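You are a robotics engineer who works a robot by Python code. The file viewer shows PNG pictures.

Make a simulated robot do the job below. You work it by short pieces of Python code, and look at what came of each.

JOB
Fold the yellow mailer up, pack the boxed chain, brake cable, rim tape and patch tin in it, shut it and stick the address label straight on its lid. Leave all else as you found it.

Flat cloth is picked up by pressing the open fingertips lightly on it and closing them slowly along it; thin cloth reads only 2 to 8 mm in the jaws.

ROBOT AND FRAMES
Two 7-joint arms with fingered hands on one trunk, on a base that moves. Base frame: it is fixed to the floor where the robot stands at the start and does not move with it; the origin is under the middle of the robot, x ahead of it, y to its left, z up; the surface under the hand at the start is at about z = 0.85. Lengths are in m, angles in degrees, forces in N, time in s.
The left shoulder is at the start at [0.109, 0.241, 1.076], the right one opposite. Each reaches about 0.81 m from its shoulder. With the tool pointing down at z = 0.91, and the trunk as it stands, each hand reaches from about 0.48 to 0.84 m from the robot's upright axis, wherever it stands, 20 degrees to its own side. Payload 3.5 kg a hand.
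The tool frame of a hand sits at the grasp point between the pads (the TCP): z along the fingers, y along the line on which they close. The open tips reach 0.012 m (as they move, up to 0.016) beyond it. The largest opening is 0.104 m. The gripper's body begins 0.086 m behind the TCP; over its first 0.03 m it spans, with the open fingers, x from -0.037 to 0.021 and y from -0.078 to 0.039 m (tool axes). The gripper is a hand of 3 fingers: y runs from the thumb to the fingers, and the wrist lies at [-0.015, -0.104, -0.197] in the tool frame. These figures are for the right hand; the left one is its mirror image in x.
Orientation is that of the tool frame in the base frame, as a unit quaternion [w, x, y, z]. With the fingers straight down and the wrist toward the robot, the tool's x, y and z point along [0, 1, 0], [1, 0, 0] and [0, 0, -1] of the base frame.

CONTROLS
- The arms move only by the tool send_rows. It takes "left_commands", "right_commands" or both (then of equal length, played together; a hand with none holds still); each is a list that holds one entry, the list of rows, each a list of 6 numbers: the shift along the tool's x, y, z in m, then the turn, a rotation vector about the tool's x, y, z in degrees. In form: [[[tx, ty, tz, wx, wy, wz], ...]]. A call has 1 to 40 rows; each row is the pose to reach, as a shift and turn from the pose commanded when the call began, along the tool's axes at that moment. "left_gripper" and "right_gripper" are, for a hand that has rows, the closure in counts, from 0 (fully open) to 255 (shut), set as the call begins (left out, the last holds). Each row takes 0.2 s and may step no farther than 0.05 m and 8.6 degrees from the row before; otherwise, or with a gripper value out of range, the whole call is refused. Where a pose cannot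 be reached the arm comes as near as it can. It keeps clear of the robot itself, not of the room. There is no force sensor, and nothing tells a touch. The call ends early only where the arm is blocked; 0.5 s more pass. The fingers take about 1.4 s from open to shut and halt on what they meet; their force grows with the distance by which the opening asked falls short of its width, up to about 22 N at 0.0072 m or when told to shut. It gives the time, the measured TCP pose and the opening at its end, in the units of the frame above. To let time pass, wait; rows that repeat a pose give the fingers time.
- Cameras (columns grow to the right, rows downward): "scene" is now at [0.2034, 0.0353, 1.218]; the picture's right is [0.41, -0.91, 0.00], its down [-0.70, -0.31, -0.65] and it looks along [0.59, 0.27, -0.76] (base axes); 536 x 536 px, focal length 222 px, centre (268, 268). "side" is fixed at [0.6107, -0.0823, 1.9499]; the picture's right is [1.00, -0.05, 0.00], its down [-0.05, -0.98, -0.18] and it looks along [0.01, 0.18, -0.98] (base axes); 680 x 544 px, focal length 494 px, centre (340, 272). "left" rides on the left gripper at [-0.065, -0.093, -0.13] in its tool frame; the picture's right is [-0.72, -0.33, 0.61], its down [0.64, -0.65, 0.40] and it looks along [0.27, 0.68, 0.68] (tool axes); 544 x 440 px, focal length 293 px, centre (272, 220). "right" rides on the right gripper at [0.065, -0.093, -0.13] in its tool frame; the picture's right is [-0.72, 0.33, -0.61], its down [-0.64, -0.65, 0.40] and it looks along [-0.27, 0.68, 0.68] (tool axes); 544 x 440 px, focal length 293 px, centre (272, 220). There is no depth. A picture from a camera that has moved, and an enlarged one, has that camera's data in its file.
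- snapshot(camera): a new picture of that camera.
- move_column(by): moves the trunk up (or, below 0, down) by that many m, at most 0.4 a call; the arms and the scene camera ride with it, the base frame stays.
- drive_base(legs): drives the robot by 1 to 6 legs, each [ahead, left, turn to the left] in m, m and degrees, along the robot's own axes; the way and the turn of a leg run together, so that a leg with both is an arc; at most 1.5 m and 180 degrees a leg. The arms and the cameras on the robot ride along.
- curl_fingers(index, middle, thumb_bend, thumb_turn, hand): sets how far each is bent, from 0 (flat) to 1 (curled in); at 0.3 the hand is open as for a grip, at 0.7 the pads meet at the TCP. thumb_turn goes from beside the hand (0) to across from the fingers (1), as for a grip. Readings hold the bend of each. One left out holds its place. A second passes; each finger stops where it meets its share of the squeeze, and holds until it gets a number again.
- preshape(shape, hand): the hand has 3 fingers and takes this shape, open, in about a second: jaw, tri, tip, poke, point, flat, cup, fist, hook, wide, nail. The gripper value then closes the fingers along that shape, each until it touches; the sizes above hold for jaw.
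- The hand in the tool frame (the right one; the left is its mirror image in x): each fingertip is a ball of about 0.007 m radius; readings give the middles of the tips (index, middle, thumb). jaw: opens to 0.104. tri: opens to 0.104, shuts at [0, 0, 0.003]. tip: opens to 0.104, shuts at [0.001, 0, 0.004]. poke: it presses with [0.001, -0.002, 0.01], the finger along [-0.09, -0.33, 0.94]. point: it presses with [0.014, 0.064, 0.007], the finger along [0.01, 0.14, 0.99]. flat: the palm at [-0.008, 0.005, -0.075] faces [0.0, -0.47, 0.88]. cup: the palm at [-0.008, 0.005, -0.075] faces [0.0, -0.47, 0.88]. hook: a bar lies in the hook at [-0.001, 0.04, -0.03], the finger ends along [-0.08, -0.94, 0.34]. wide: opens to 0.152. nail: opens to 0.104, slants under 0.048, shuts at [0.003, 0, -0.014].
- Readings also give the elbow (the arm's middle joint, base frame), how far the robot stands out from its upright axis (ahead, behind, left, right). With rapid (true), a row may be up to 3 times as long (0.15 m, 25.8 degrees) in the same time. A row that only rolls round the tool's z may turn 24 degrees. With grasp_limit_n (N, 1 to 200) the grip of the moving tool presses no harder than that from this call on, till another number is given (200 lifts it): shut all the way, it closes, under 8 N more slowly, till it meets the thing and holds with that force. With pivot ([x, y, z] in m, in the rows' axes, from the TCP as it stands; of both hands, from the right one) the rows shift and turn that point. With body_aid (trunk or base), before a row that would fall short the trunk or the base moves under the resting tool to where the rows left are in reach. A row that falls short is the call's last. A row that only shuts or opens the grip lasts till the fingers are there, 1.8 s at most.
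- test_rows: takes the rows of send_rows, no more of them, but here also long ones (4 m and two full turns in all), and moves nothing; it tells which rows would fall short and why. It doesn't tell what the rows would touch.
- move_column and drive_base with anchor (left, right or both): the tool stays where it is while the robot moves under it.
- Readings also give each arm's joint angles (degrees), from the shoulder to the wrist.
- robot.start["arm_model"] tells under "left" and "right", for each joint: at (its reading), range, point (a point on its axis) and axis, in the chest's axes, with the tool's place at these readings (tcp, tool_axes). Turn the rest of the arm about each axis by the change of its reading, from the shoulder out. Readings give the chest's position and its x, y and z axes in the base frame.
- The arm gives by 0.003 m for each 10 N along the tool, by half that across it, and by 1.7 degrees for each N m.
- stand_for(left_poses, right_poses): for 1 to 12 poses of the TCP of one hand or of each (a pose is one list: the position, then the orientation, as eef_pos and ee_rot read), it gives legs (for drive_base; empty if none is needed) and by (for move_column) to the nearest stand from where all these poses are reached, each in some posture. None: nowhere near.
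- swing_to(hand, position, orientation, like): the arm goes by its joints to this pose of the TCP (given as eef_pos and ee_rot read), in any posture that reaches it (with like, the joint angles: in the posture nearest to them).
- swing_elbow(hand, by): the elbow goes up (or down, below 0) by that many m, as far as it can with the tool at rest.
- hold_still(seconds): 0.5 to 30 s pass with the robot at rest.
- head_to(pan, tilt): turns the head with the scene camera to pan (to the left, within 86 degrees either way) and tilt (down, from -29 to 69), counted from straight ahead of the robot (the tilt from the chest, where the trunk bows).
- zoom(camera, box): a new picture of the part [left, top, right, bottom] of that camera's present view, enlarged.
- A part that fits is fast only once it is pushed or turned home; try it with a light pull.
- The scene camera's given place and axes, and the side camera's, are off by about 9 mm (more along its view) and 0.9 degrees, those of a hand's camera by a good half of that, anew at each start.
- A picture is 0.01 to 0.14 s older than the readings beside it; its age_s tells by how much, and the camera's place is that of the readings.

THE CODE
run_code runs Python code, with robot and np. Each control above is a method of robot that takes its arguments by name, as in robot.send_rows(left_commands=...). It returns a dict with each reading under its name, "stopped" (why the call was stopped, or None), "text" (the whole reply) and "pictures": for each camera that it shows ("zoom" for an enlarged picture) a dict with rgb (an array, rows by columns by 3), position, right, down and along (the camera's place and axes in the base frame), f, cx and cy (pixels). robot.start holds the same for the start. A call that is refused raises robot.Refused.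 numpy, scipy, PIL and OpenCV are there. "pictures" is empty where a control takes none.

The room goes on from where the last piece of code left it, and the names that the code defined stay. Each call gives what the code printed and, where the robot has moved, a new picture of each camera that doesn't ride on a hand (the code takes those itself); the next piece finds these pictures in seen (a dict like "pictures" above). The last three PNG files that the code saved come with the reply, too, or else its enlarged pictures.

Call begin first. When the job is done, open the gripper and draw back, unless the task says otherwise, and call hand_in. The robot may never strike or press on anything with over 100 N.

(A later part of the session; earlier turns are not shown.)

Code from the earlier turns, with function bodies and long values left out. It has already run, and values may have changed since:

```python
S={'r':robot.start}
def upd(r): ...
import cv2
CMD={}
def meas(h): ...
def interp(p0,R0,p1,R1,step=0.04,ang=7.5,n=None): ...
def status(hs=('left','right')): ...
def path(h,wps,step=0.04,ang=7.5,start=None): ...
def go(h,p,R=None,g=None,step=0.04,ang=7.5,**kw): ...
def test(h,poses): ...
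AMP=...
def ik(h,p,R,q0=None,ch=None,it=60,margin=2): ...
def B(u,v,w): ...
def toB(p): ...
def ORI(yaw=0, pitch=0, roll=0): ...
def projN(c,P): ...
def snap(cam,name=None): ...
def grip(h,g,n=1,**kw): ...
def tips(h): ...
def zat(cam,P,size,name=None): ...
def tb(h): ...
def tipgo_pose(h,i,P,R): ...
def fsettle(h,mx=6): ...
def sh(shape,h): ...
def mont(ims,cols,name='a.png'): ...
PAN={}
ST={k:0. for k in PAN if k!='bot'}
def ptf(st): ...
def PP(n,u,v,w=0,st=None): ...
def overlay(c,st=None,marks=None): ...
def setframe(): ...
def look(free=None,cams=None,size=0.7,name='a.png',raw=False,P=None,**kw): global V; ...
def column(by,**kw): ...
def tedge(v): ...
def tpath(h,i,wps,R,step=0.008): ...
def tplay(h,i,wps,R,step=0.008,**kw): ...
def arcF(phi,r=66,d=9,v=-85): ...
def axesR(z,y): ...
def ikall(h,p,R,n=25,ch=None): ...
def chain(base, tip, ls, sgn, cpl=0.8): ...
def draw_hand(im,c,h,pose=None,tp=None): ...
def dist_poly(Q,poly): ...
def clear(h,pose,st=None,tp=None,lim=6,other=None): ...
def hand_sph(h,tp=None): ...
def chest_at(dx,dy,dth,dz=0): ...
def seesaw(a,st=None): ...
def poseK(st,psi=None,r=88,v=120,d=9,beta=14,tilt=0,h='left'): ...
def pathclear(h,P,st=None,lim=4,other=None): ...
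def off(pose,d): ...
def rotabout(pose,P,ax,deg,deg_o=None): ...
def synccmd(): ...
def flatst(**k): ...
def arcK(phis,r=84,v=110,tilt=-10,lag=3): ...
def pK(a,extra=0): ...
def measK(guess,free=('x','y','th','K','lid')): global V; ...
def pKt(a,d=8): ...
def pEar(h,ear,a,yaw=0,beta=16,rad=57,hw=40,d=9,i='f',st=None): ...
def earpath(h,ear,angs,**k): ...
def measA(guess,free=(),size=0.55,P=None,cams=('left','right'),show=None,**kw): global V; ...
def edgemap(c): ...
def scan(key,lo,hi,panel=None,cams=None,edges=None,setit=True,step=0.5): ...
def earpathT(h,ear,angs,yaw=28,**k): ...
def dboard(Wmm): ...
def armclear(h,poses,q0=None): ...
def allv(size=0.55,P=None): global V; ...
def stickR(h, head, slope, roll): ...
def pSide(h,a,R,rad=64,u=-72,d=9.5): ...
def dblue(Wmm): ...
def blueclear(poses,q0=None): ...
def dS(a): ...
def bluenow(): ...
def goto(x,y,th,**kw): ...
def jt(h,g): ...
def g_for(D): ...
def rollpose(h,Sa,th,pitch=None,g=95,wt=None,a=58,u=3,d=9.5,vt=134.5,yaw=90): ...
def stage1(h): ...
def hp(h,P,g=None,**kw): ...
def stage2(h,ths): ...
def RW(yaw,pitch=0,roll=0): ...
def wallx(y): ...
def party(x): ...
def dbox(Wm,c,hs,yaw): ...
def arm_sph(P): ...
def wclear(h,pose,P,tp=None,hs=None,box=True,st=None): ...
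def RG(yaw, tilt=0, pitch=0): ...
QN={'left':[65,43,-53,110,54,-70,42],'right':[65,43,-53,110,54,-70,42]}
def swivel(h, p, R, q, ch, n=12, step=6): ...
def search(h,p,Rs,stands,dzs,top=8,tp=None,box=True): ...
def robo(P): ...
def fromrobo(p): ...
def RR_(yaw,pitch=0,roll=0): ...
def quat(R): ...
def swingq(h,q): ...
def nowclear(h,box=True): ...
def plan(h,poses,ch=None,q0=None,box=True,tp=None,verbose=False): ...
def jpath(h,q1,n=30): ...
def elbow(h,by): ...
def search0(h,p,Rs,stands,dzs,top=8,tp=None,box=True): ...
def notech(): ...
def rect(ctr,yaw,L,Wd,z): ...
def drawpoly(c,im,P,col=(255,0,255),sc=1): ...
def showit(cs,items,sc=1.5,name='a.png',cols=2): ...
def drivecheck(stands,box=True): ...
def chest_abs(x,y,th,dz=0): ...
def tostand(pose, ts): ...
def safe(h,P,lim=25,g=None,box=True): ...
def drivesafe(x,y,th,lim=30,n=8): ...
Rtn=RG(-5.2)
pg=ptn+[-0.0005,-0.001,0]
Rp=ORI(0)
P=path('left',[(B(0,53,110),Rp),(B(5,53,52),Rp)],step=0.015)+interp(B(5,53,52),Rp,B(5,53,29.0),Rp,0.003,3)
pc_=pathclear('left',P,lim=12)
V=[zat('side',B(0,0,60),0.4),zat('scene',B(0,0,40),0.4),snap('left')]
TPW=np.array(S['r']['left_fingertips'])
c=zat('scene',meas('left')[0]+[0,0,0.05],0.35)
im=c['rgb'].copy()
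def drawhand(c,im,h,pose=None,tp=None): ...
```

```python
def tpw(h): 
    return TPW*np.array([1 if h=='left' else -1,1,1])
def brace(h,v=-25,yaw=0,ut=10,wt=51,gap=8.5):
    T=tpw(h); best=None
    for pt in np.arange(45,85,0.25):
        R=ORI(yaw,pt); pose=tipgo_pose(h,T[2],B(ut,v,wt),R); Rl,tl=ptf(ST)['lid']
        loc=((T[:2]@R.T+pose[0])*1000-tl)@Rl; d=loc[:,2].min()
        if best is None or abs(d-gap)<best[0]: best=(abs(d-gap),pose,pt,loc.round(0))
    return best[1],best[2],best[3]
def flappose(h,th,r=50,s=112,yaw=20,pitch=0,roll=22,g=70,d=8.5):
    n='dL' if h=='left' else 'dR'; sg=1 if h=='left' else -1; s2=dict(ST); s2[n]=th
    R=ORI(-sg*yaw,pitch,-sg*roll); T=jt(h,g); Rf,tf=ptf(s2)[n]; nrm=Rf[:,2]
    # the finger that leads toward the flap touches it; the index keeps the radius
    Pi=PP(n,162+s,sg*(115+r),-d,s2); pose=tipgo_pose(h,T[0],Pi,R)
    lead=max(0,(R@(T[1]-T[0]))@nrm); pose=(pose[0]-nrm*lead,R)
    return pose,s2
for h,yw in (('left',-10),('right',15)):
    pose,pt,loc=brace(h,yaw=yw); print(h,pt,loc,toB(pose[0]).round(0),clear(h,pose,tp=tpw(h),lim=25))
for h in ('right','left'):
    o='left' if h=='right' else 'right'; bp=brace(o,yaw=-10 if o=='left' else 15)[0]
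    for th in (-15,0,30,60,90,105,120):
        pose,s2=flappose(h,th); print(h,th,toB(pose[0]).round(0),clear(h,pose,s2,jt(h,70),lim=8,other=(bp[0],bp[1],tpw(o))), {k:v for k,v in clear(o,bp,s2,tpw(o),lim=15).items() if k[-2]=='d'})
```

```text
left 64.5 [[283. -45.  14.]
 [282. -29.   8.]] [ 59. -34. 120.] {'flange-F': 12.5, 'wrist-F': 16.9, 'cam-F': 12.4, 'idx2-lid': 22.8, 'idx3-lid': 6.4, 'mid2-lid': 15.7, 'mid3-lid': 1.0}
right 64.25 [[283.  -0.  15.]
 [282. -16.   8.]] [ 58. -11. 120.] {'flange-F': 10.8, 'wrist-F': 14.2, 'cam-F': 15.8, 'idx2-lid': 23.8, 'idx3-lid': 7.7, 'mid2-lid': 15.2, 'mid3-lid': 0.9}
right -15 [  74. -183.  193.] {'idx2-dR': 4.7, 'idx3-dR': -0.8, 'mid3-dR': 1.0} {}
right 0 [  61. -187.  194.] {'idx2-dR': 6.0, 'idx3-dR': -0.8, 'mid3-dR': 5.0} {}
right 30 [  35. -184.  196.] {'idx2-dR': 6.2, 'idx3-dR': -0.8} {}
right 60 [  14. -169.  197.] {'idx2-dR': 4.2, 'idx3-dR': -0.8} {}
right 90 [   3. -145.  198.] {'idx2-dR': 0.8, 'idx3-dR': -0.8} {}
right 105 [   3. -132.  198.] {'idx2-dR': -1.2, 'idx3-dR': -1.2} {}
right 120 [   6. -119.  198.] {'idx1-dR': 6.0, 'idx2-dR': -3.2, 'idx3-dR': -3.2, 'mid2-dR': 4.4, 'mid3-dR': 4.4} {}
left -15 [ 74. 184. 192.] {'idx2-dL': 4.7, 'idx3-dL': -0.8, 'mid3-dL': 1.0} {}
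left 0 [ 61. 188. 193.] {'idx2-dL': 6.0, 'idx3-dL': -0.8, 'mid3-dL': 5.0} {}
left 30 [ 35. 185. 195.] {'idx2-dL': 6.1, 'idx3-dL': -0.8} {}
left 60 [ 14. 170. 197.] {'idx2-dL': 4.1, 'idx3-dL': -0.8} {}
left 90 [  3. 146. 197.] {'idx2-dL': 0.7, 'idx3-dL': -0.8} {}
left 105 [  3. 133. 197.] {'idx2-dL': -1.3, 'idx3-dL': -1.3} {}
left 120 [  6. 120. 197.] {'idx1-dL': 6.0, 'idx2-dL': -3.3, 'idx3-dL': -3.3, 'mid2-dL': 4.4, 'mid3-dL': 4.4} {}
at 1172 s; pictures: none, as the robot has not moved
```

```python
def fp(h,th,**k):
    return flappose(h,th,yaw=20,pitch=np.interp(th,[0,60,120],[-3,5,22]),roll=np.interp(th,[0,60,120],[15,25,33]),**k)
for th in (0,60,90,120):
    pose,s2=fp('right',th); print(th,clear('right',pose,s2,jt('right',70),lim=8))
def reachq(h,poses,ch,q0):
    q=q0; worst=0; mg=999; m=AMP[h]
    for p_,R_ in poses:
        q,ep,er,P=ik(h,p_,R_,q,ch,it=100); worst=max(worst,ep+er); mg=min(mg,np.min(np.minimum(q-m['rg'][:,0],m['rg'][:,1]-q)))
    return round(worst,1),round(mg),np.round(q).astype(int).tolist(),np.round(P[3],2).tolist()
for ts in [(-0.16,0.31,12),(-0.12,0.31,15),(-0.12,0.31,22),(-0.08,0.31,18)]:
    for dz in (0,0.06):
        ch=chest_abs(*ts,dz); print(ts,dz)
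        for h,yw in (('left',-15),('right',25)):
            print('   brace',h,reachq(h,[brace(h,yaw=yw)[0]],ch,[40,30,-40,100,40,20,0]))
            print('   flap ',h,reachq(h,[fp(h,t)[0] for t in (-15,30,60,90,120)],ch,QN[h]))
```

```text
0 {'idx2-dR': 6.1, 'idx3-dR': -0.8, 'mid3-dR': 5.1}
60 {'idx2-dR': 5.0, 'idx3-dR': -0.8}
90 {'idx2-dR': 4.3, 'idx3-dR': -0.8}
120 {'idx2-dR': 3.9, 'idx3-dR': -0.8}
(-0.16, 0.31, 12) 0
   brace left (np.float64(0.2), 23, [32, 0, -35, 63, 35, 16, -20], [-0.0, 0.57, 1.01])
   flap  left (np.float64(22.5), 18, [55, 37, -46, 78, 88, -41, 2], [0.01, 0.76, 1.12])
   brace right (np.float64(0.1), 10, [27, -13, -19, 63, 29, 15, -34], [0.05, 0.19, 1.0])
   flap  right (np.float64(0.1), 39, [47, 34, -48, 105, 26, -48, 68], [0.16, -0.02, 1.08])
(-0.16, 0.31, 12) 0.06
   brace left (np.float64(0.1), 20, [39, -3, -46, 37, 35, 34, -9], [0.03, 0.56, 1.09])
   flap  left (np.float64(36.3), 9, [50, 32, -46, 67, 94, -37, -12], [0.01, 0.74, 1.16])
   brace right (np.float64(0.1), 12, [35, -11, -30, 37, 33, 33, -24], [0.09, 0.19, 1.09])
   flap  right (np.float64(0.0), 47, [39, 31, -48, 97, 22, -39, 64], [0.13, -0.01, 1.12])
(-0.12, 0.31, 15) 0
   brace left (np.float64(0.1), 23, [26, 0, -35, 72, 34, 12, -23], [-0.0, 0.57, 0.99])
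   flap  left (np.float64(0.3), 9, [51, 37, -43, 86, 83, -42, 6], [0.01, 0.77, 1.1])
   brace right (np.float64(0.1), 9, [16, -14, -16, 77, 26, 11, -38], [0.05, 0.19, 0.98])
   flap  right (np.float64(0.1), 26, [41, 41, -48, 118, 19, -52, 76], [0.19, -0.04, 1.08])
(-0.12, 0.31, 15) 0.06
   brace left (np.float64(0.0), 23, [31, 0, -45, 51, 34, 29, -14], [0.02, 0.57, 1.07])
   flap  left (np.float64(14.7), 17, [48, 35, -48, 76, 91, -36, -7], [0.01, 0.75, 1.15])
   brace right (np.float64(0.0), 14, [21, -9, -24, 58, 31, 26, -32], [0.08, 0.18, 1.05])
   flap  right (np.float64(0.2), 34, [32, 37, -47, 109, 14, -43, 74], [0.16, -0.03, 1.11])
(-0.12, 0.31, 22) 0
   brace left (np.float64(0.0), 19, [33, -4, -44, 62, 34, 16, -18], [-0.0, 0.57, 1.01])
   flap  left (np.float64(25.6), 18, [58, 27, -49, 76, 86, -43, 0], [0.01, 0.75, 1.11])
   brace right (np.float64(0.1), 10, [11, -13, -9, 85, 27, 9, -39], [0.05, 0.2, 0.98])
   flap  right (np.float64(0.1), 20, [35, 51, -44, 124, 16, -53, 85], [0.21, -0.05, 1.1])
(-0.12, 0.31, 22) 0.06
   brace left (np.float64(0.1), 15, [39, -8, -54, 36, 33, 35, -7], [0.03, 0.56, 1.09])
   flap  left (np.float64(39.5), 9, [53, 23, -49, 66, 92, -40, -14], [0.01, 0.72, 1.15])
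   brace right (np.float64(0.2), 17, [15, -6, -17, 67, 32, 24, -35], [0.07, 0.17, 1.04])
   flap  right (np.float64(0.1), 28, [26, 46, -42, 116, 9, -44, 82], [0.18, -0.05, 1.13])
(-0.08, 0.31, 18) 0
   brace left (np.float64(0.0), 23, [20, 0, -36, 80, 33, 10, -24], [-0.0, 0.57, 0.98])
   flap  left (np.float64(0.1), 43, [49, 40, -45, 94, 81, -41, 10], [0.02, 0.78, 1.1])
   brace right (np.float64(0.1), 7, [7, -16, -14, 88, 24, 9, -40], [0.05, 0.19, 0.98])
   flap  right (np.float64(0.2), 15, [35, 46, -47, 129, 12, -57, 85], [0.23, -0.06, 1.08])
(-0.08, 0.31, 18) 0.06
   brace left (np.float64(0.1), 24, [25, 1, -45, 62, 34, 25, -17], [0.01, 0.58, 1.05])
   flap  left (np.float64(0.2), 30, [44, 36, -46, 84, 87, -37, -3], [0.01, 0.76, 1.14])
   brace right (np.float64(0.1), 13, [10, -10, -20, 71, 29, 23, -36], [0.08, 0.17, 1.04])
   flap  right (np.float64(0.1), 23, [26, 43, -46, 120, 5, -48, 83], [0.2, -0.05, 1.11])
at 1172 s; pictures: none, as the robot has not moved
```

```python
go('left',fromrobo([0.42,0.30,1.20]),RR_(-15,30))
drivesafe(-0.12,0.30,6); upd(robot.head_to(pan=0,tilt=45))
P=path('right',[(B(-60,-260,300),ORI(50,25)),(B(-10,-160,170),ORI(80,5)),(B(14,-121,120),ORI(90,0))],step=0.035,ang=6)
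print(plan('right',P,tp=jt('right',150)),test('right',P[:40]))
```

```text
L p=[0.3441 0.4074 1.2008] err=[2.8 0.5 0.8]mm 0.2deg gap=0.152 J=[46.2, 104.8, -32.6, 143.6, 52.0, -34.4, 59.1]
drive clearance 135 ('left', 'box', array([-0.11,  0.16, -6.4 ]))
base [-0.123, 0.3001, 6.6] None stands [0.545, 0.24, 0.609, 0.386]
({'board': 193, 'wall': 432, 'part': 538, 'disp': 472, 'table': 183, 'box': 34}, np.float64(0.1), array([ 64.,   7., -44.,  57.,  71., -79., -53.]), array([0.22, 0.08, 1.13])) every row is in reach
right fingertips at the last pose, as now bent (base frame): [[0.428, 0.39, 0.966], [0.445, 0.391, 0.966], [0.437, 0.295, 0.967]]
at 1177 s; pictures: scene, side
```

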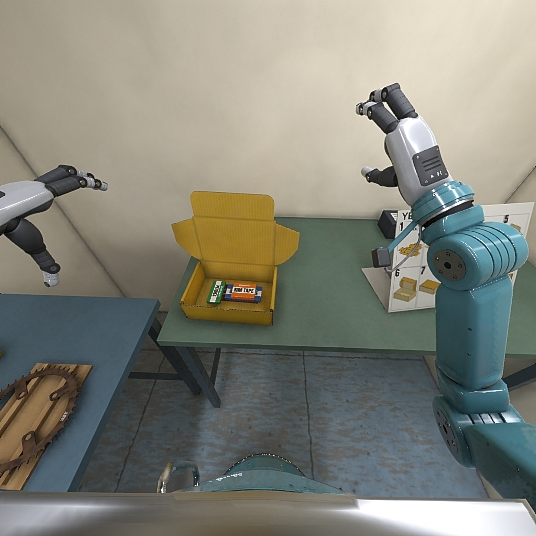

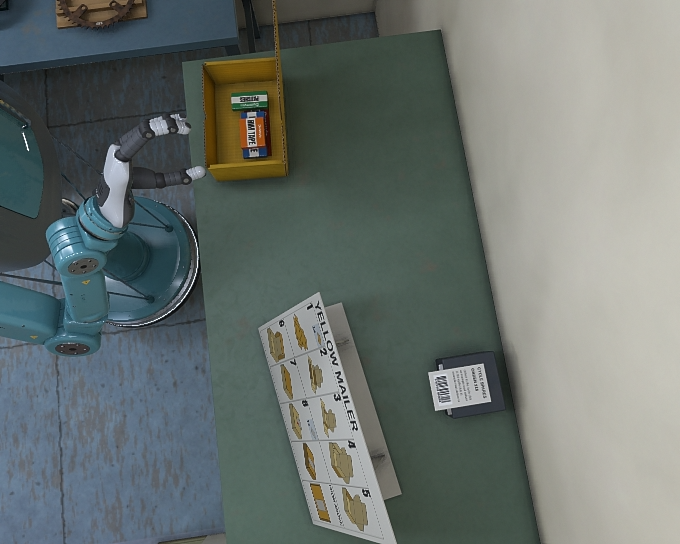

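```python
hp('right',P,g=165); fsettle('right')
Pd=path('right',[(B(14,-121,56),ORI(90,0))],step=0.012); pc_=pathclear('right',Pd,lim=8); print(pc_); assert not pc_
hp('right',Pd)
grip('right',240,2,grasp_limit_n=16); fsettle('right'); status(['right'])
p1=np.array([0.422,0.362,0.85]); dth=4.0
end=rotabout(Pd[-1],B(0,0,0),[0,0,1],dth); end=(end[0]+p1-B(0,0,0),end[1])
safe('right',interp(*Pd[-1],*end,0.005,1),box=False)
grip('right',165,2,grasp_limit_n=200); fsettle('right')
ST.update(x=422,y=362,th=5.5); setframe()
go('right',B(5,-121,140),ORI(90),step=0.02)
safe('right',path('right',[(B(-40,-230,270),ORI(45))]),g=70)
look(['x','y','th','K','lid'],size=0.6,P=B(0,0,100)); setframe()
```

```text
R p=[0.4347 0.3453 0.9703] err=[-0.4  2.   0.3]mm 0.3deg gap=0.0364 J=[64.4, 6.7, -44.0, 57.1, 70.6, -79.7, -52.8]
{}
 R p=[0.4352 0.3438 0.9074] err=[0.1 0.5 1.4]mm 0.4deg gap=0.0364 J=[60.7, 4.5, -44.4, 49.1, 69.5, -73.6, -60.5]
 R p=[0.4354 0.3437 0.9075] err=[0.3 0.4 1.5]mm 0.4deg gap=0.0089 J=[60.7, 4.5, -44.4, 49.1, 69.5, -73.6, -60.5]
({'board': 95, 'wall': 421, 'part': 658, 'disp': 375, 'table': 119}, np.float64(0.0), array([ 59.,  15., -41.,  52.,  75., -81., -72.]), array([0.21, 0.04, 1.11]))
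 R p=[0.4486 0.244  0.9064] err=[0.7 1.  0.4]mm 0.2deg gap=0.0088 J=[59.4, 14.9, -40.2, 51.2, 74.8, -81.0, -71.9]
 R p=[0.4402 0.2423 0.9912] err=[1.6 0.3 1.2]mm 0.2deg gap=0.0366 J=[62.7, 18.6, -38.1, 64.7, 76.2, -89.3, -60.2]
({'board': 136, 'wall': 452, 'part': 529, 'disp': 434, 'table': 225, 'box': 66}, np.float64(0.0), array([ 58.,  41., -24., 105.,  70., -94.,  -4.]), array([ 0.18, -0.1 ,  1.14]))
 R p=[0.4057 0.1291 1.1201] err=[ 1.5 -0.1  0.1]mm 0.1deg gap=0.074 J=[57.9, 41.8, -25.4, 104.9, 70.5, -93.3, -3.9]
{'x': 423.8, 'y': 362.4, 'th': 5.6, 'K': 87.0, 'lid': -0.3} inl 0.51
at 1197 s; pictures: scene, side, a.png
```

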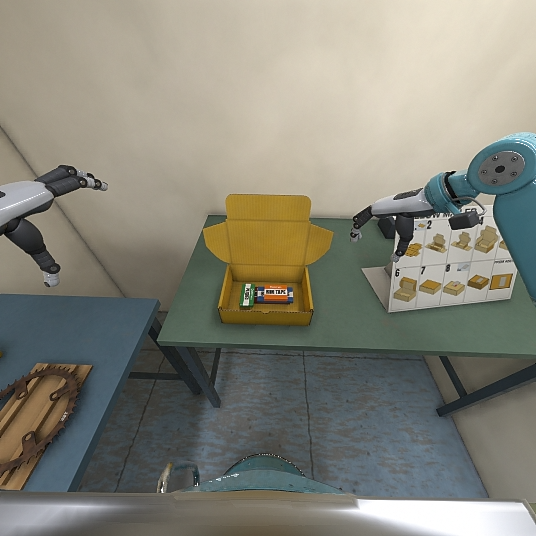

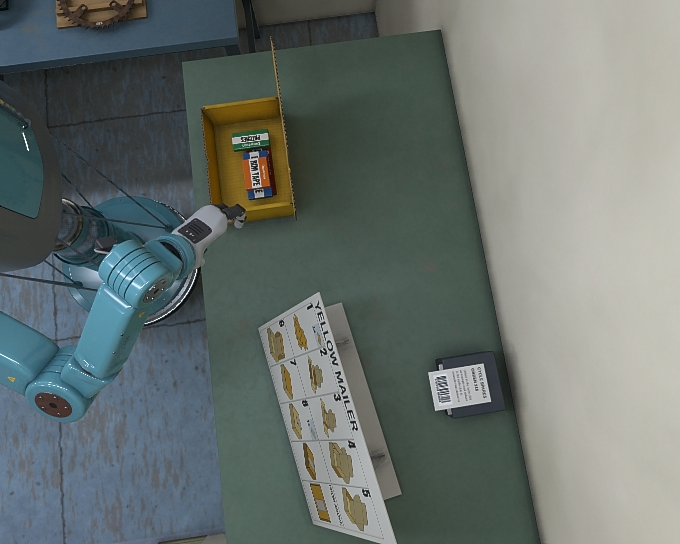

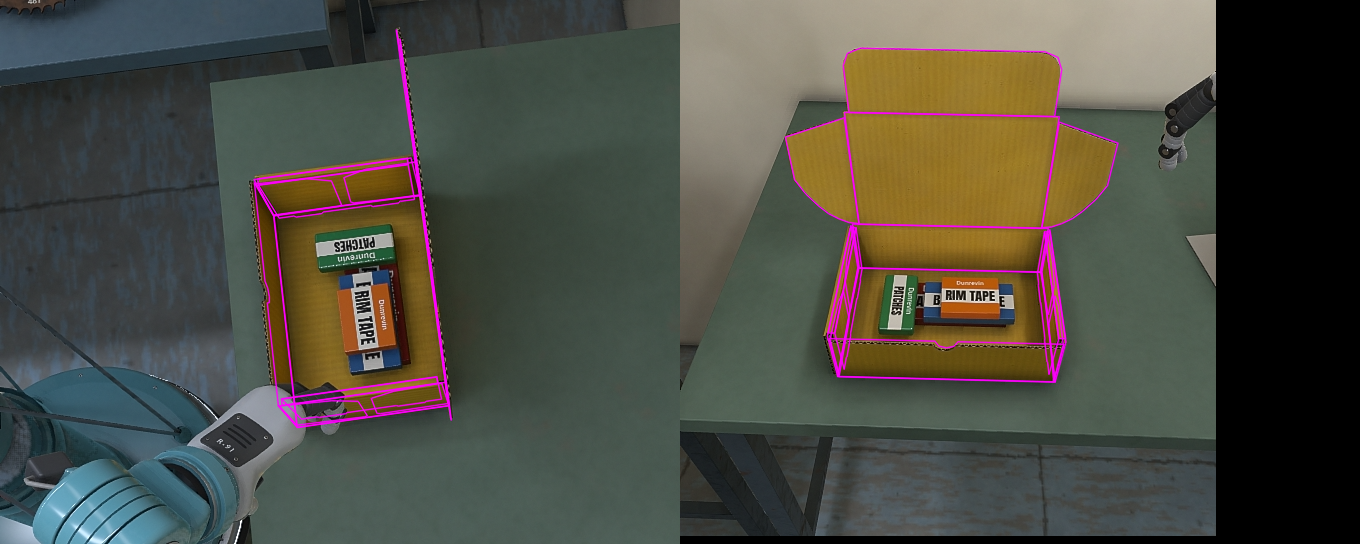

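```python
bp,pt,loc=brace('left',v=-22,yaw=-15); print(pt,loc)
P=path('left',[off(bp,(-70,40,130)),off(bp,(-25,0,70))],step=0.03,ang=6)+interp(*off(bp,(-25,0,70)),*off(bp,(-8,0,12)),0.012,3)
print(plan('left',P),test('left',P),pathclear('left',P,lim=12),blueclear(P))
```

```text
64.25 [[283. -48.  16.]
 [282. -32.   9.]]
({'board': 295, 'wall': 415, 'part': 947, 'disp': 511, 'table': 74, 'box': 10}, np.float64(25.2), array([ 41.,  10., -70.,  77., -74., -47., 109.]), array([0.08, 0.59, 1.03])) left hand would fall short: row 1, 2, 3, 4, 5, 6, 7, 8, 9, 10, 11, 12 (row 1: joint 4 at its end (1 is at the shoulder); short by 0.019 m and 2.0 degrees; another posture of the arm reaches the last pose; with body_aid the robot looks for a place from which the rows are in reach)
left fingertips at the last pose, as now bent (base frame): [[0.499, 0.322, 1.063], [0.504, 0.338, 1.062], [0.428, 0.34, 0.913]] {'mid3-lid': 9.9} ('blue', 125, array([ 41.,  10., -70.,  77., -74., -47., 109.]))
at 1197 s; pictures: scene, side
```

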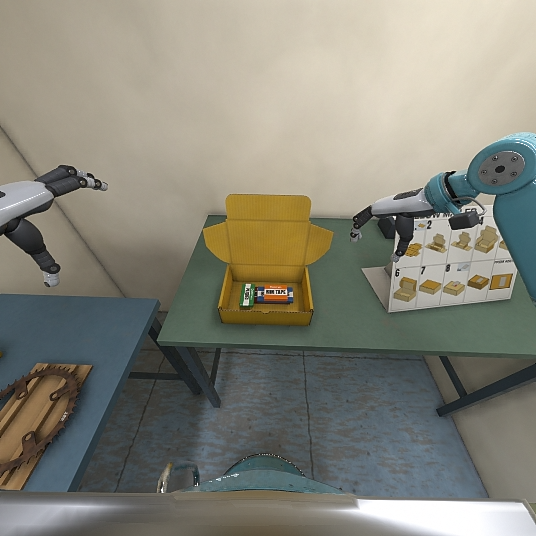

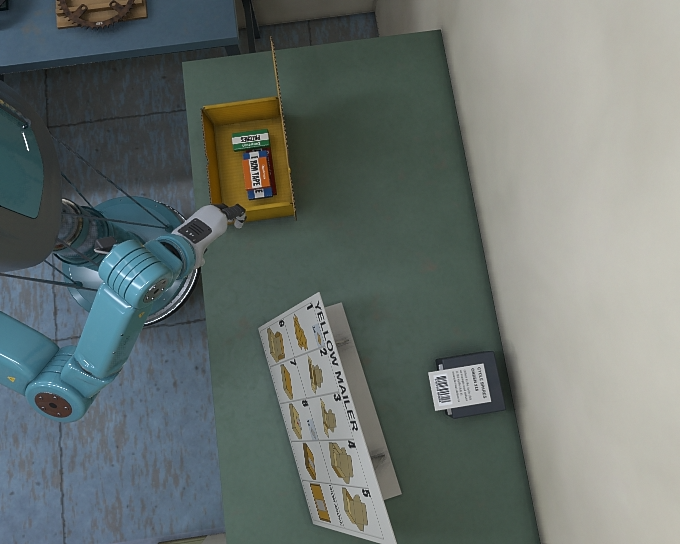

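```python
drivesafe(-0.20,0.292,6)
safe('left',path('left',[(B(-50,90,330),ORI(-15,30))],step=0.03)); 
elbow('left',-0.25)
P=path('left',[off(bp,(-60,40,130))],step=0.03,ang=5); print(plan('left',P),test('left',P))
```

```text
drive clearance 104 ('right', 'box', array([-0.12,  0.3 ,  6.7 ]))
base [-0.1985, 0.2944, 5.6] None stands [0.57, 0.24, 0.609, 0.509]
({'board': 437, 'wall': 477, 'part': 999, 'disp': 689, 'table': 299, 'box': 103}, np.float64(2.4), array([ 65.,  30., -47., 115.,  24., -78.,  45.]), array([0.06, 0.69, 1.15]))
Traceback (most recent call last):
  File "code162", line 2, in <module>
    safe('left',path('left',[(B(-50,90,330),ORI(-15,30))],step=0.03));
    ~~~~^^^^^^^^^^^^^^^^^^^^^^^^^^^^^^^^^^^^^^^^^^^^^^^^^^^^^^^^^^^^^
  File "code148", line 3, in safe
    assert min(r_[0].values())>=lim and r_[1]<2,'too close'
           ^^^^^^^^^^^^^^^^^^^^^^^^^^^^^^^^^^^^
AssertionError: too close
at 1199 s; pictures: scene, side
```

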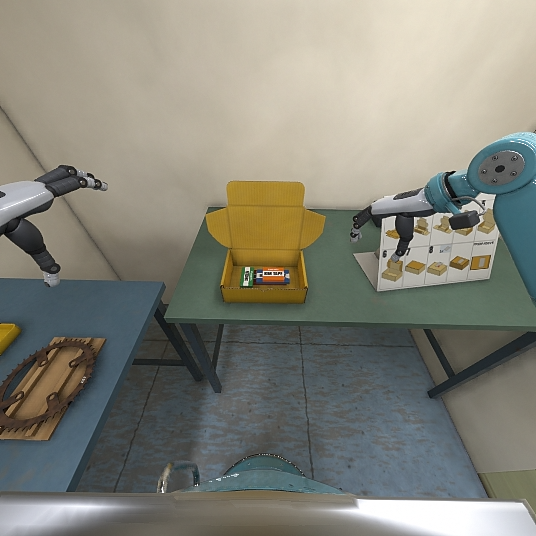

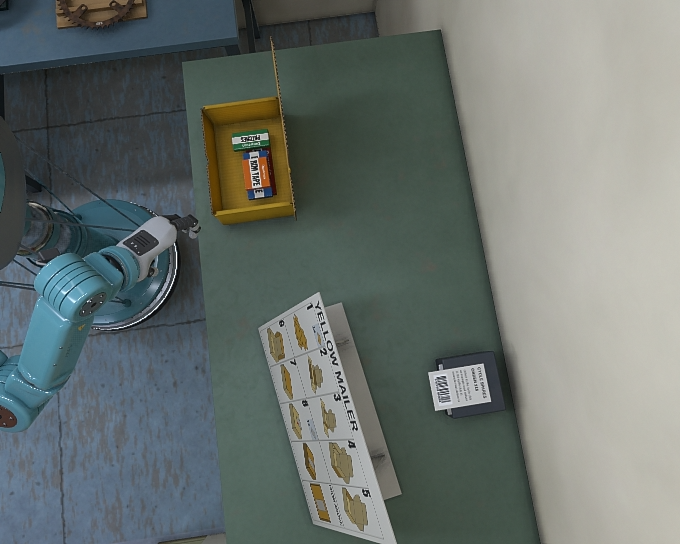

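```python
P=path('left',[(B(-50,90,330),ORI(-15,30))],step=0.03); print(test('left',P)); hp('left',P)
elbow('left',-0.25)
P=path('left',[off(bp,(-60,40,130))],step=0.03,ang=5); print(plan('left',P),test('left',P))
```

```text
every row is in reach
left fingertips at the last pose, as now bent (base frame): [[0.428, 0.431, 1.235], [0.432, 0.448, 1.233], [0.286, 0.461, 1.151]]
 L p=[0.3653 0.4468 1.1798] err=[ 0.1 -0.3 -0.2]mm 0.2deg gap=0.152 J=[66.4, 30.6, -47.8, 115.6, 24.9, -78.1, 45.6]
None [0.0469, 0.5526, 1.0593] [46.7, -0.6, -15.4, 115.5, 6.7, -88.8, 7.7]
({'board': 353, 'wall': 468, 'part': 988, 'disp': 606, 'table': 201, 'box': 70}, np.float64(0.1), array([ 23., -11., -20.,  96., -22., -16.,  17.]), array([-0.05,  0.49,  0.99])) every row is in reach
left fingertips at the last pose, as now bent (base frame): [[0.443, 0.358, 1.182], [0.447, 0.374, 1.181], [0.372, 0.375, 1.032]]
at 1202 s; pictures: scene, side
```

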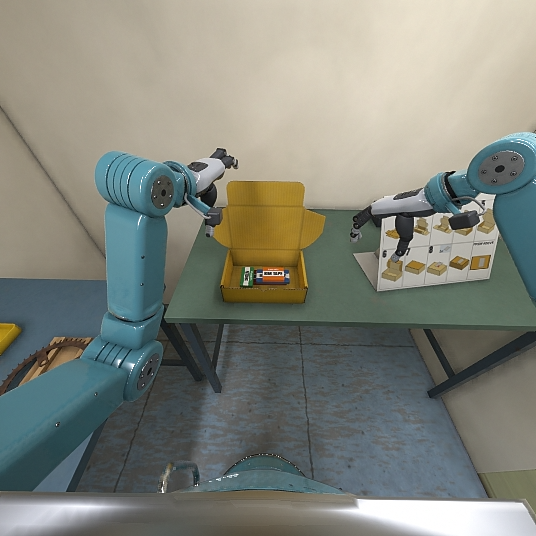

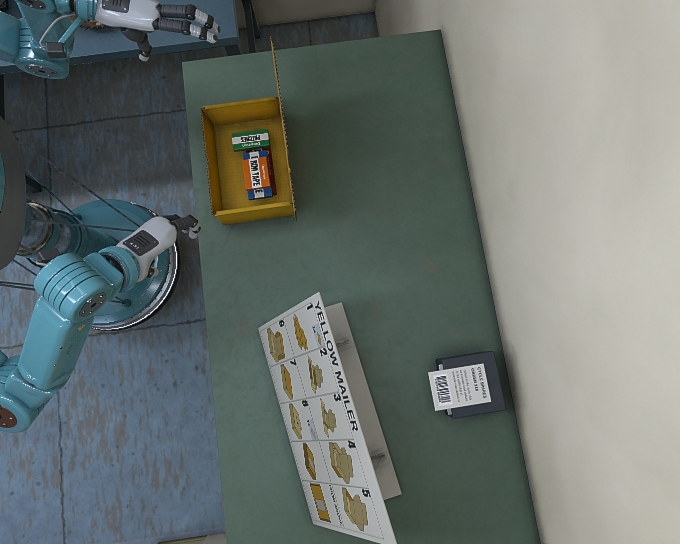

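```python
elbow('left',0.03)
drivesafe(-0.15,0.24,6)
P=path('left',[off(bp,(-60,40,130)),off(bp,(-25,0,70))],step=0.03,ang=5)+interp(*off(bp,(-25,0,70)),*off(bp,(-8,0,12)),0.012,3)
print(plan('left',P+[bp]),test('left',P+[bp]),pathclear('left',P,lim=12),blueclear(P))
f0=fp('right',-15)[0]; PA=path('right',[off(f0,(-10,-30,75)),off(f0,(0,0,45)),f0],step=0.025,ang=5); PF=[fp('right',t)[0] for t in range(-12,121,6)]
print(plan('right',PA+PF,box=False),test('right',(PA+PF)[:40]),pathclear('right',PA,lim=10))
```

```text
None [0.0558, 0.6276, 1.0892] [53.2, 15.6, -28.9, 115.5, 16.0, -85.0, 26.1]
drive clearance 73 ('left', 'box', array([-0.15,  0.24,  5.6 ]))
base [-0.148, 0.2369, 5.9] None stands [0.653, 0.24, 0.375, 0.509]
({'board': 295, 'wall': 407, 'part': 947, 'disp': 505, 'table': 62, 'box': 1}, np.float64(0.1), array([ 21., -19.,  -1.,  70., -49.,  16.,  32.]), array([-0.01,  0.4 ,  1.  ])) every row is in reach
left fingertips at the last pose, as now bent (base frame): [[0.507, 0.323, 1.051], [0.511, 0.339, 1.05], [0.436, 0.341, 0.9]] {'mid3-lid': 9.9} ('blue', 131, array([ 19., -17.,  -5.,  75., -49.,  12.,  35.]))
({'board': 106, 'wall': 350, 'part': 481, 'disp': 367, 'table': 205}, np.float64(0.2), array([ 38.,  17., -28.,  97.,  38., -54.,  32.]), array([ 0.11, -0.05,  1.04])) every row is in reach
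right fingertips at the last pose, as now bent (base frame): [[0.48, 0.27, 1.046], [0.486, 0.257, 1.037], [0.398, 0.245, 1.015]] {}
at 1205 s; pictures: scene, side
```

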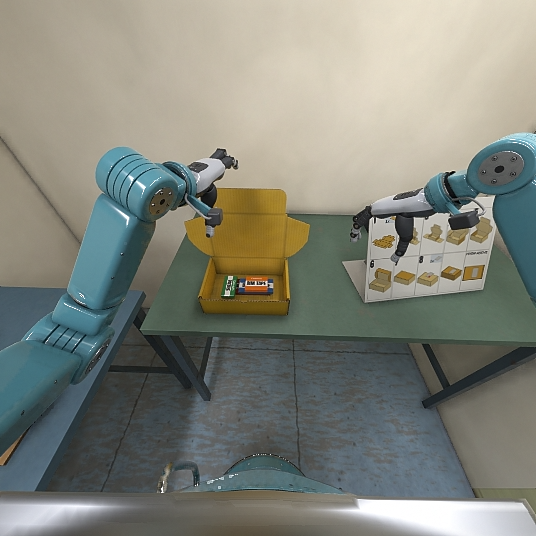

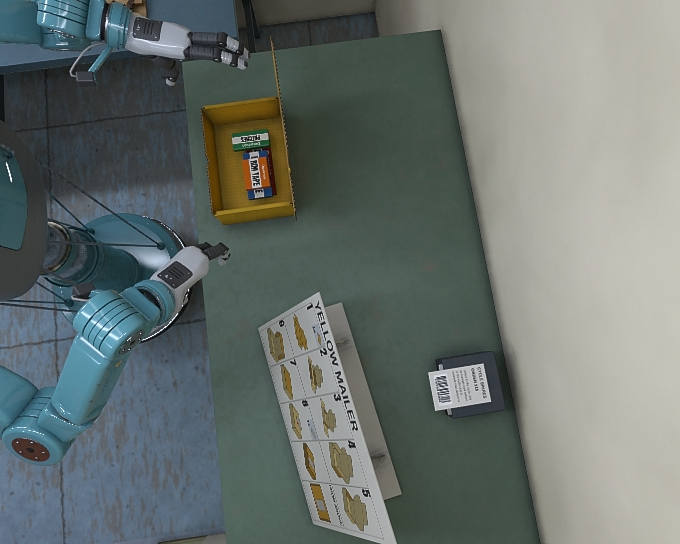

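```python
hp('left',path('left',[off(bp,(-60,40,130))],step=0.03,ang=5)); print(S['r']['left_elbow'])
hp('left',path('left',[off(bp,(-25,0,70))],step=0.02,ang=5)); print(S['r']['left_elbow'])
hp('left',path('left',[off(bp,(-8,0,12))],step=0.012,ang=5)); print(S['r']['left_elbow'],tb('left'))
allv(0.5,B(0,0,110)); mont([overlay(v) for v in V],2,'a.png')
```

```text
L p=[0.4221 0.3649 1.0999] err=[ 0.5 -1.8 -0.3]mm 0.3deg gap=0.152 J=[19.3, 8.2, -27.1, 110.3, -29.5, -23.9, 39.3]
[-0.0292, 0.5245, 0.9808]
 L p=[0.4597 0.3299 1.0399] err=[-0.6 -0.4 -0.3]mm 0.3deg gap=0.152 J=[18.7, -6.2, -20.6, 91.1, -47.1, -7.6, 44.9]
[-0.0229, 0.4525, 0.9822]
 L p=[0.478  0.3293 0.9821] err=[ 0.8 -2.7 -0.1]mm 0.4deg gap=0.152 J=[34.2, 11.6, -51.4, 75.8, -87.0, -31.2, 114.4]
[0.0335, 0.5386, 1.0125] [[ 71.3 -50.1 214.4]
 [ 78.1 -34.7 213.2]
 [  2.3 -24.4  63.1]]
at 1211 s; pictures: scene, side, a.png
```

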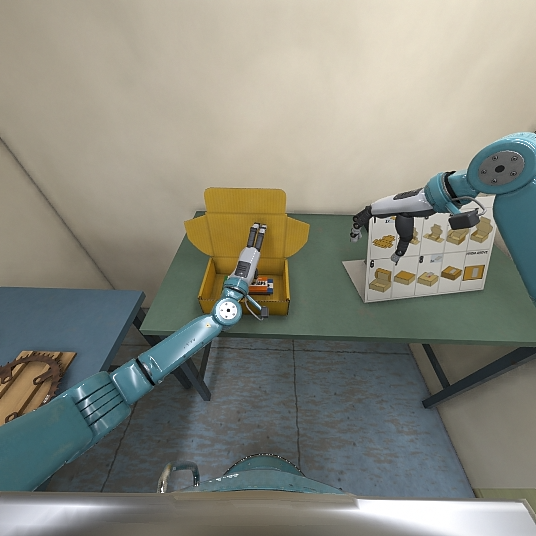

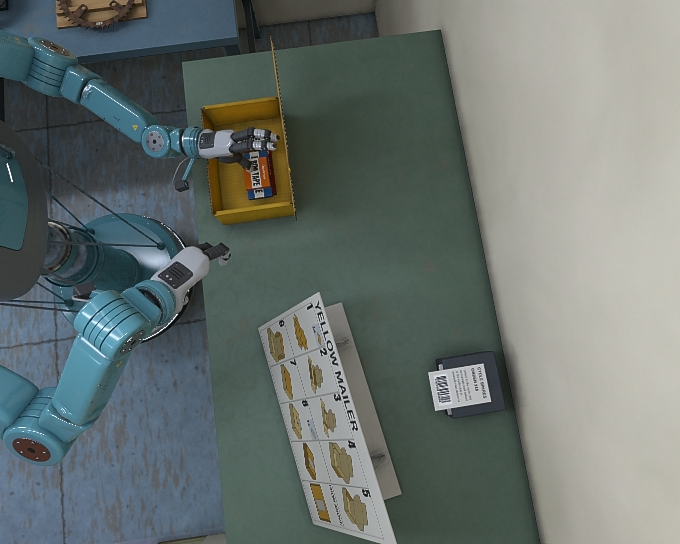

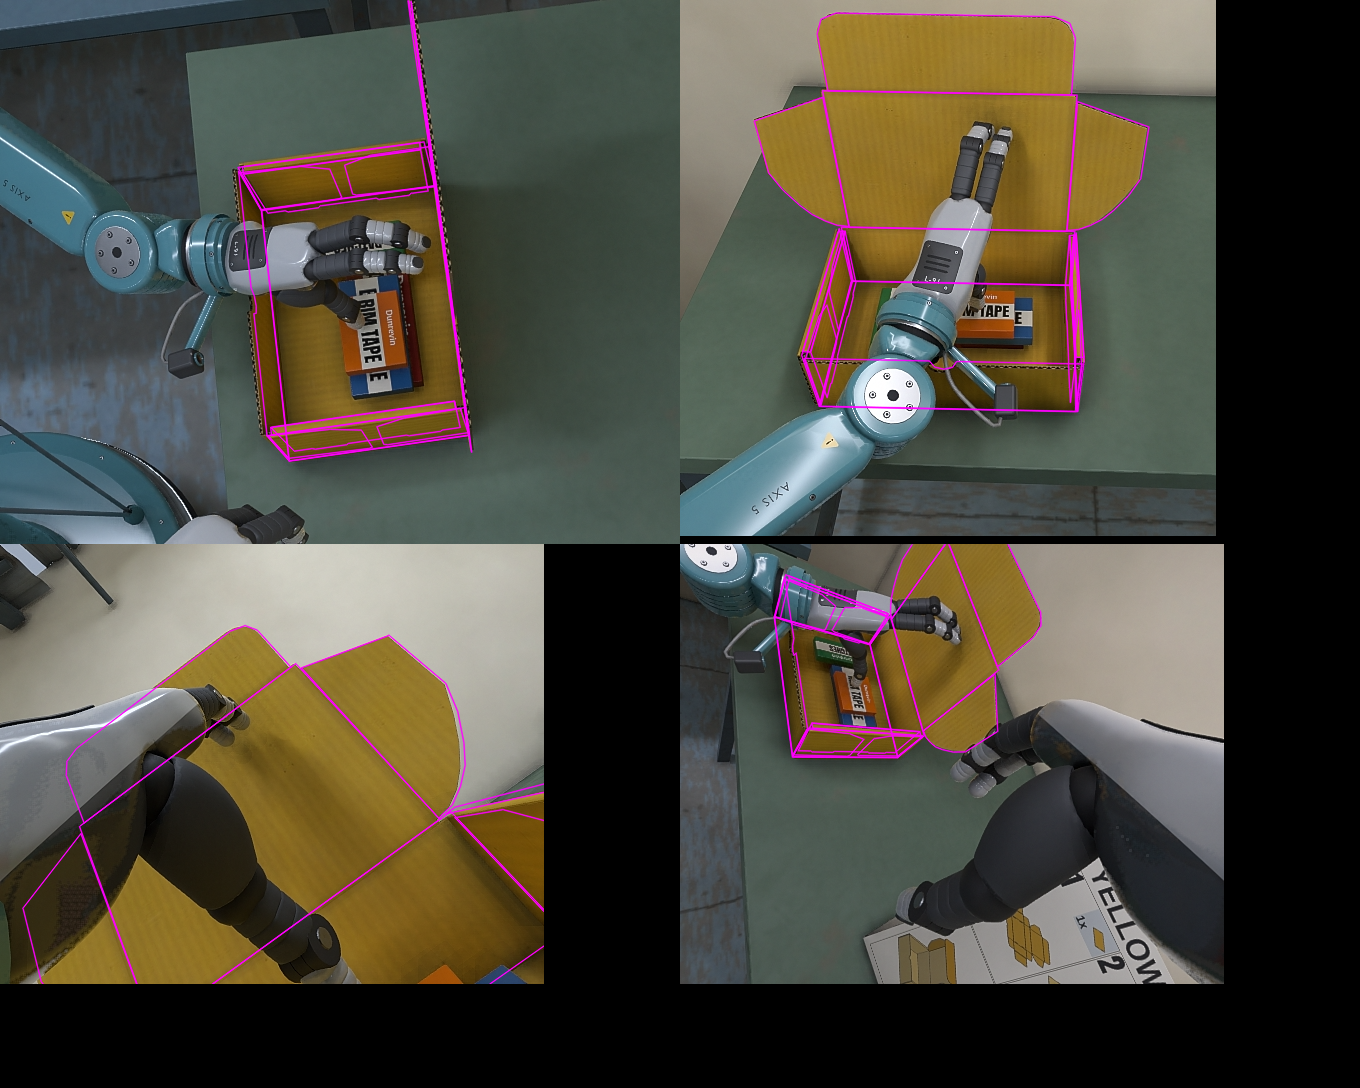

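```python
go('left',*off(bp,(0,0,8)),step=0.004,quiet=True)
for dz in (4,2,0,-2,-4,-6):
    go('left',*off(bp,(0,0,dz)),step=0.002,quiet=True); print(dz,np.round((meas('left')[0]-CMD['left'][0])*1000,1),tb('left').ravel(),S['r']['left_bend'])
allv(0.4,B(0,0,110)); mont([v['rgb'] for v in V],2,'a.png')
```

```text
4 [ 0.3 -0.7 -1.7] [ 79.2 -48.  204.8  84.1 -31.8 202.9   9.9 -22.5  53.5] [0.14, 0.16, 0.0, 1.0]
2 [-0.3 -1.4 -0.9] [ 78.5 -48.7 203.6  83.4 -32.5 201.7   9.2 -23.1  52.3] [0.14, 0.16, 0.0, 1.0]
0 [-0.1 -1.4 -0.4] [ 78.6 -48.8 202.1  83.5 -32.6 200.2   9.6 -23.   50.8] [0.14, 0.16, 0.0, 1.0]
-2 [ 0.7 -0.9 -0.6] [ 79.3 -48.3 200.   84.2 -32.1 198.1  10.5 -22.7  48.5] [0.14, 0.16, 0.0, 1.0]
-4 [ 0.6 -1.   0.9] [ 79.4 -48.5 199.4  84.3 -32.3 197.5  10.2 -22.7  48.1] [0.14, 0.16, 0.0, 1.0]
-6 [-0.2 -1.3  1.1] [ 78.7 -48.6 197.6  83.7 -32.4 195.6   9.7 -22.8  47. ] [0.14, 0.16, 0.0, 1.0]
at 1215 s; pictures: scene, side, a.png
```

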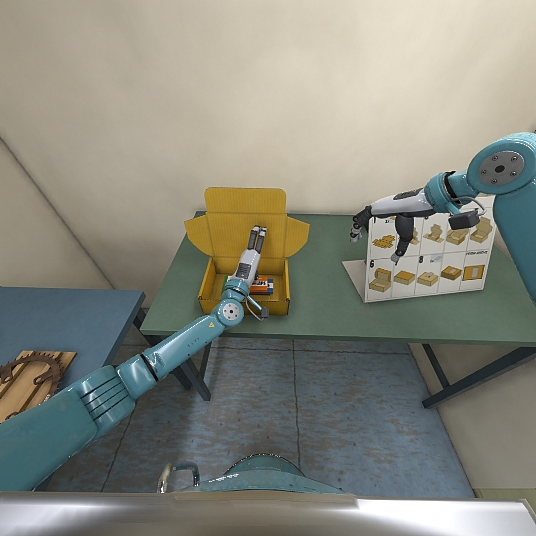

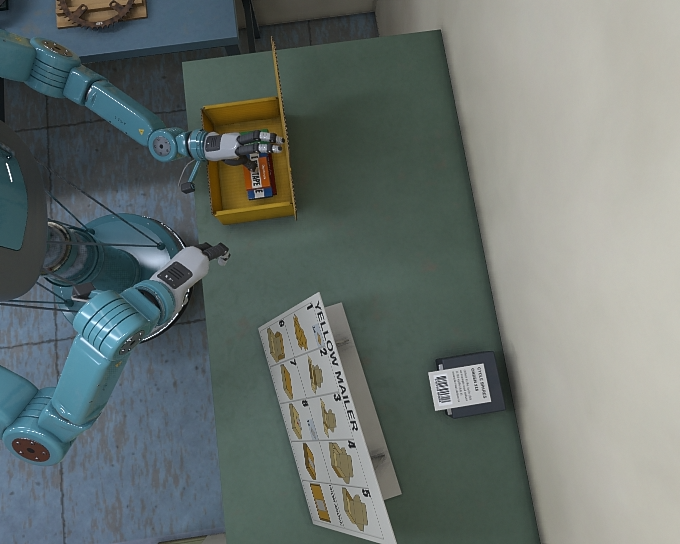

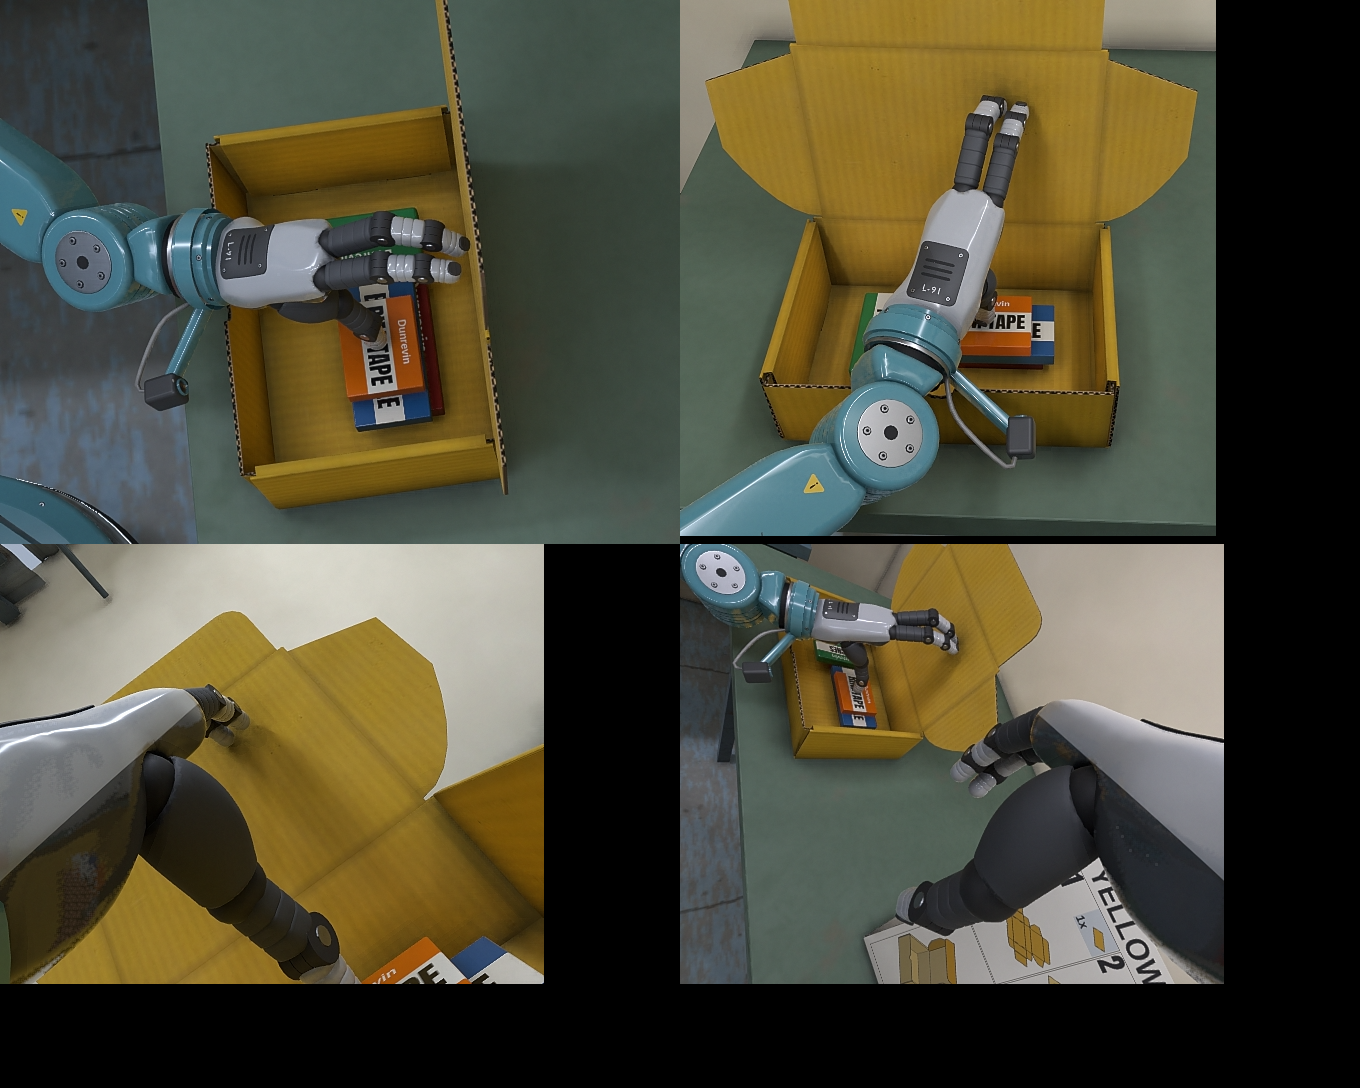

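```python
go('left',*off(bp,(0,0,-8)),step=0.002); print(tb('left').ravel())
hp('right',PA,g=70); print(tb('right'))
hp('right',path('right',[fp('right',t)[0] for t in range(-12,61,6)],step=0.005,ang=3)); ST['dR']=60
allv(0.45,B(0,-40,130)); scan('dR',30,80); mont([overlay(v) for v in V],2,'a.png')
```

```text
L p=[0.4847 0.3319 0.9648] err=[-0.5 -0.9  2.6]mm 0.3deg gap=0.152 J=[36.2, 10.7, -53.6, 69.7, -91.9, -32.6, 121.9]
[ 78.3 -48.3 197.1  83.2 -32.1 195.2  10.7 -23.3  48.1]
 R p=[0.5159 0.1866 1.0457] err=[-0.5 -1.1 -0.8]mm 0.2deg gap=0.074 J=[70.9, 13.3, -35.2, 54.5, 52.4, -74.9, 5.8]
[[ 114.  -162.   191.3]
 [ 120.  -177.2  186.4]
 [  31.2 -199.9  195.6]]
 R p=[0.4556 0.195  1.0427] err=[ 1.6 -2.1 -0.2]mm 0.5deg gap=0.0728 J=[53.1, 21.7, -28.6, 84.7, 53.6, -72.8, 19.8]
dR = 56.0 per cam [(79.5, 0.12), (56.5, 0.12), (57.5, 0.17), (55.5, 0.11)]
at 1224 s; pictures: scene, side, a.png
```

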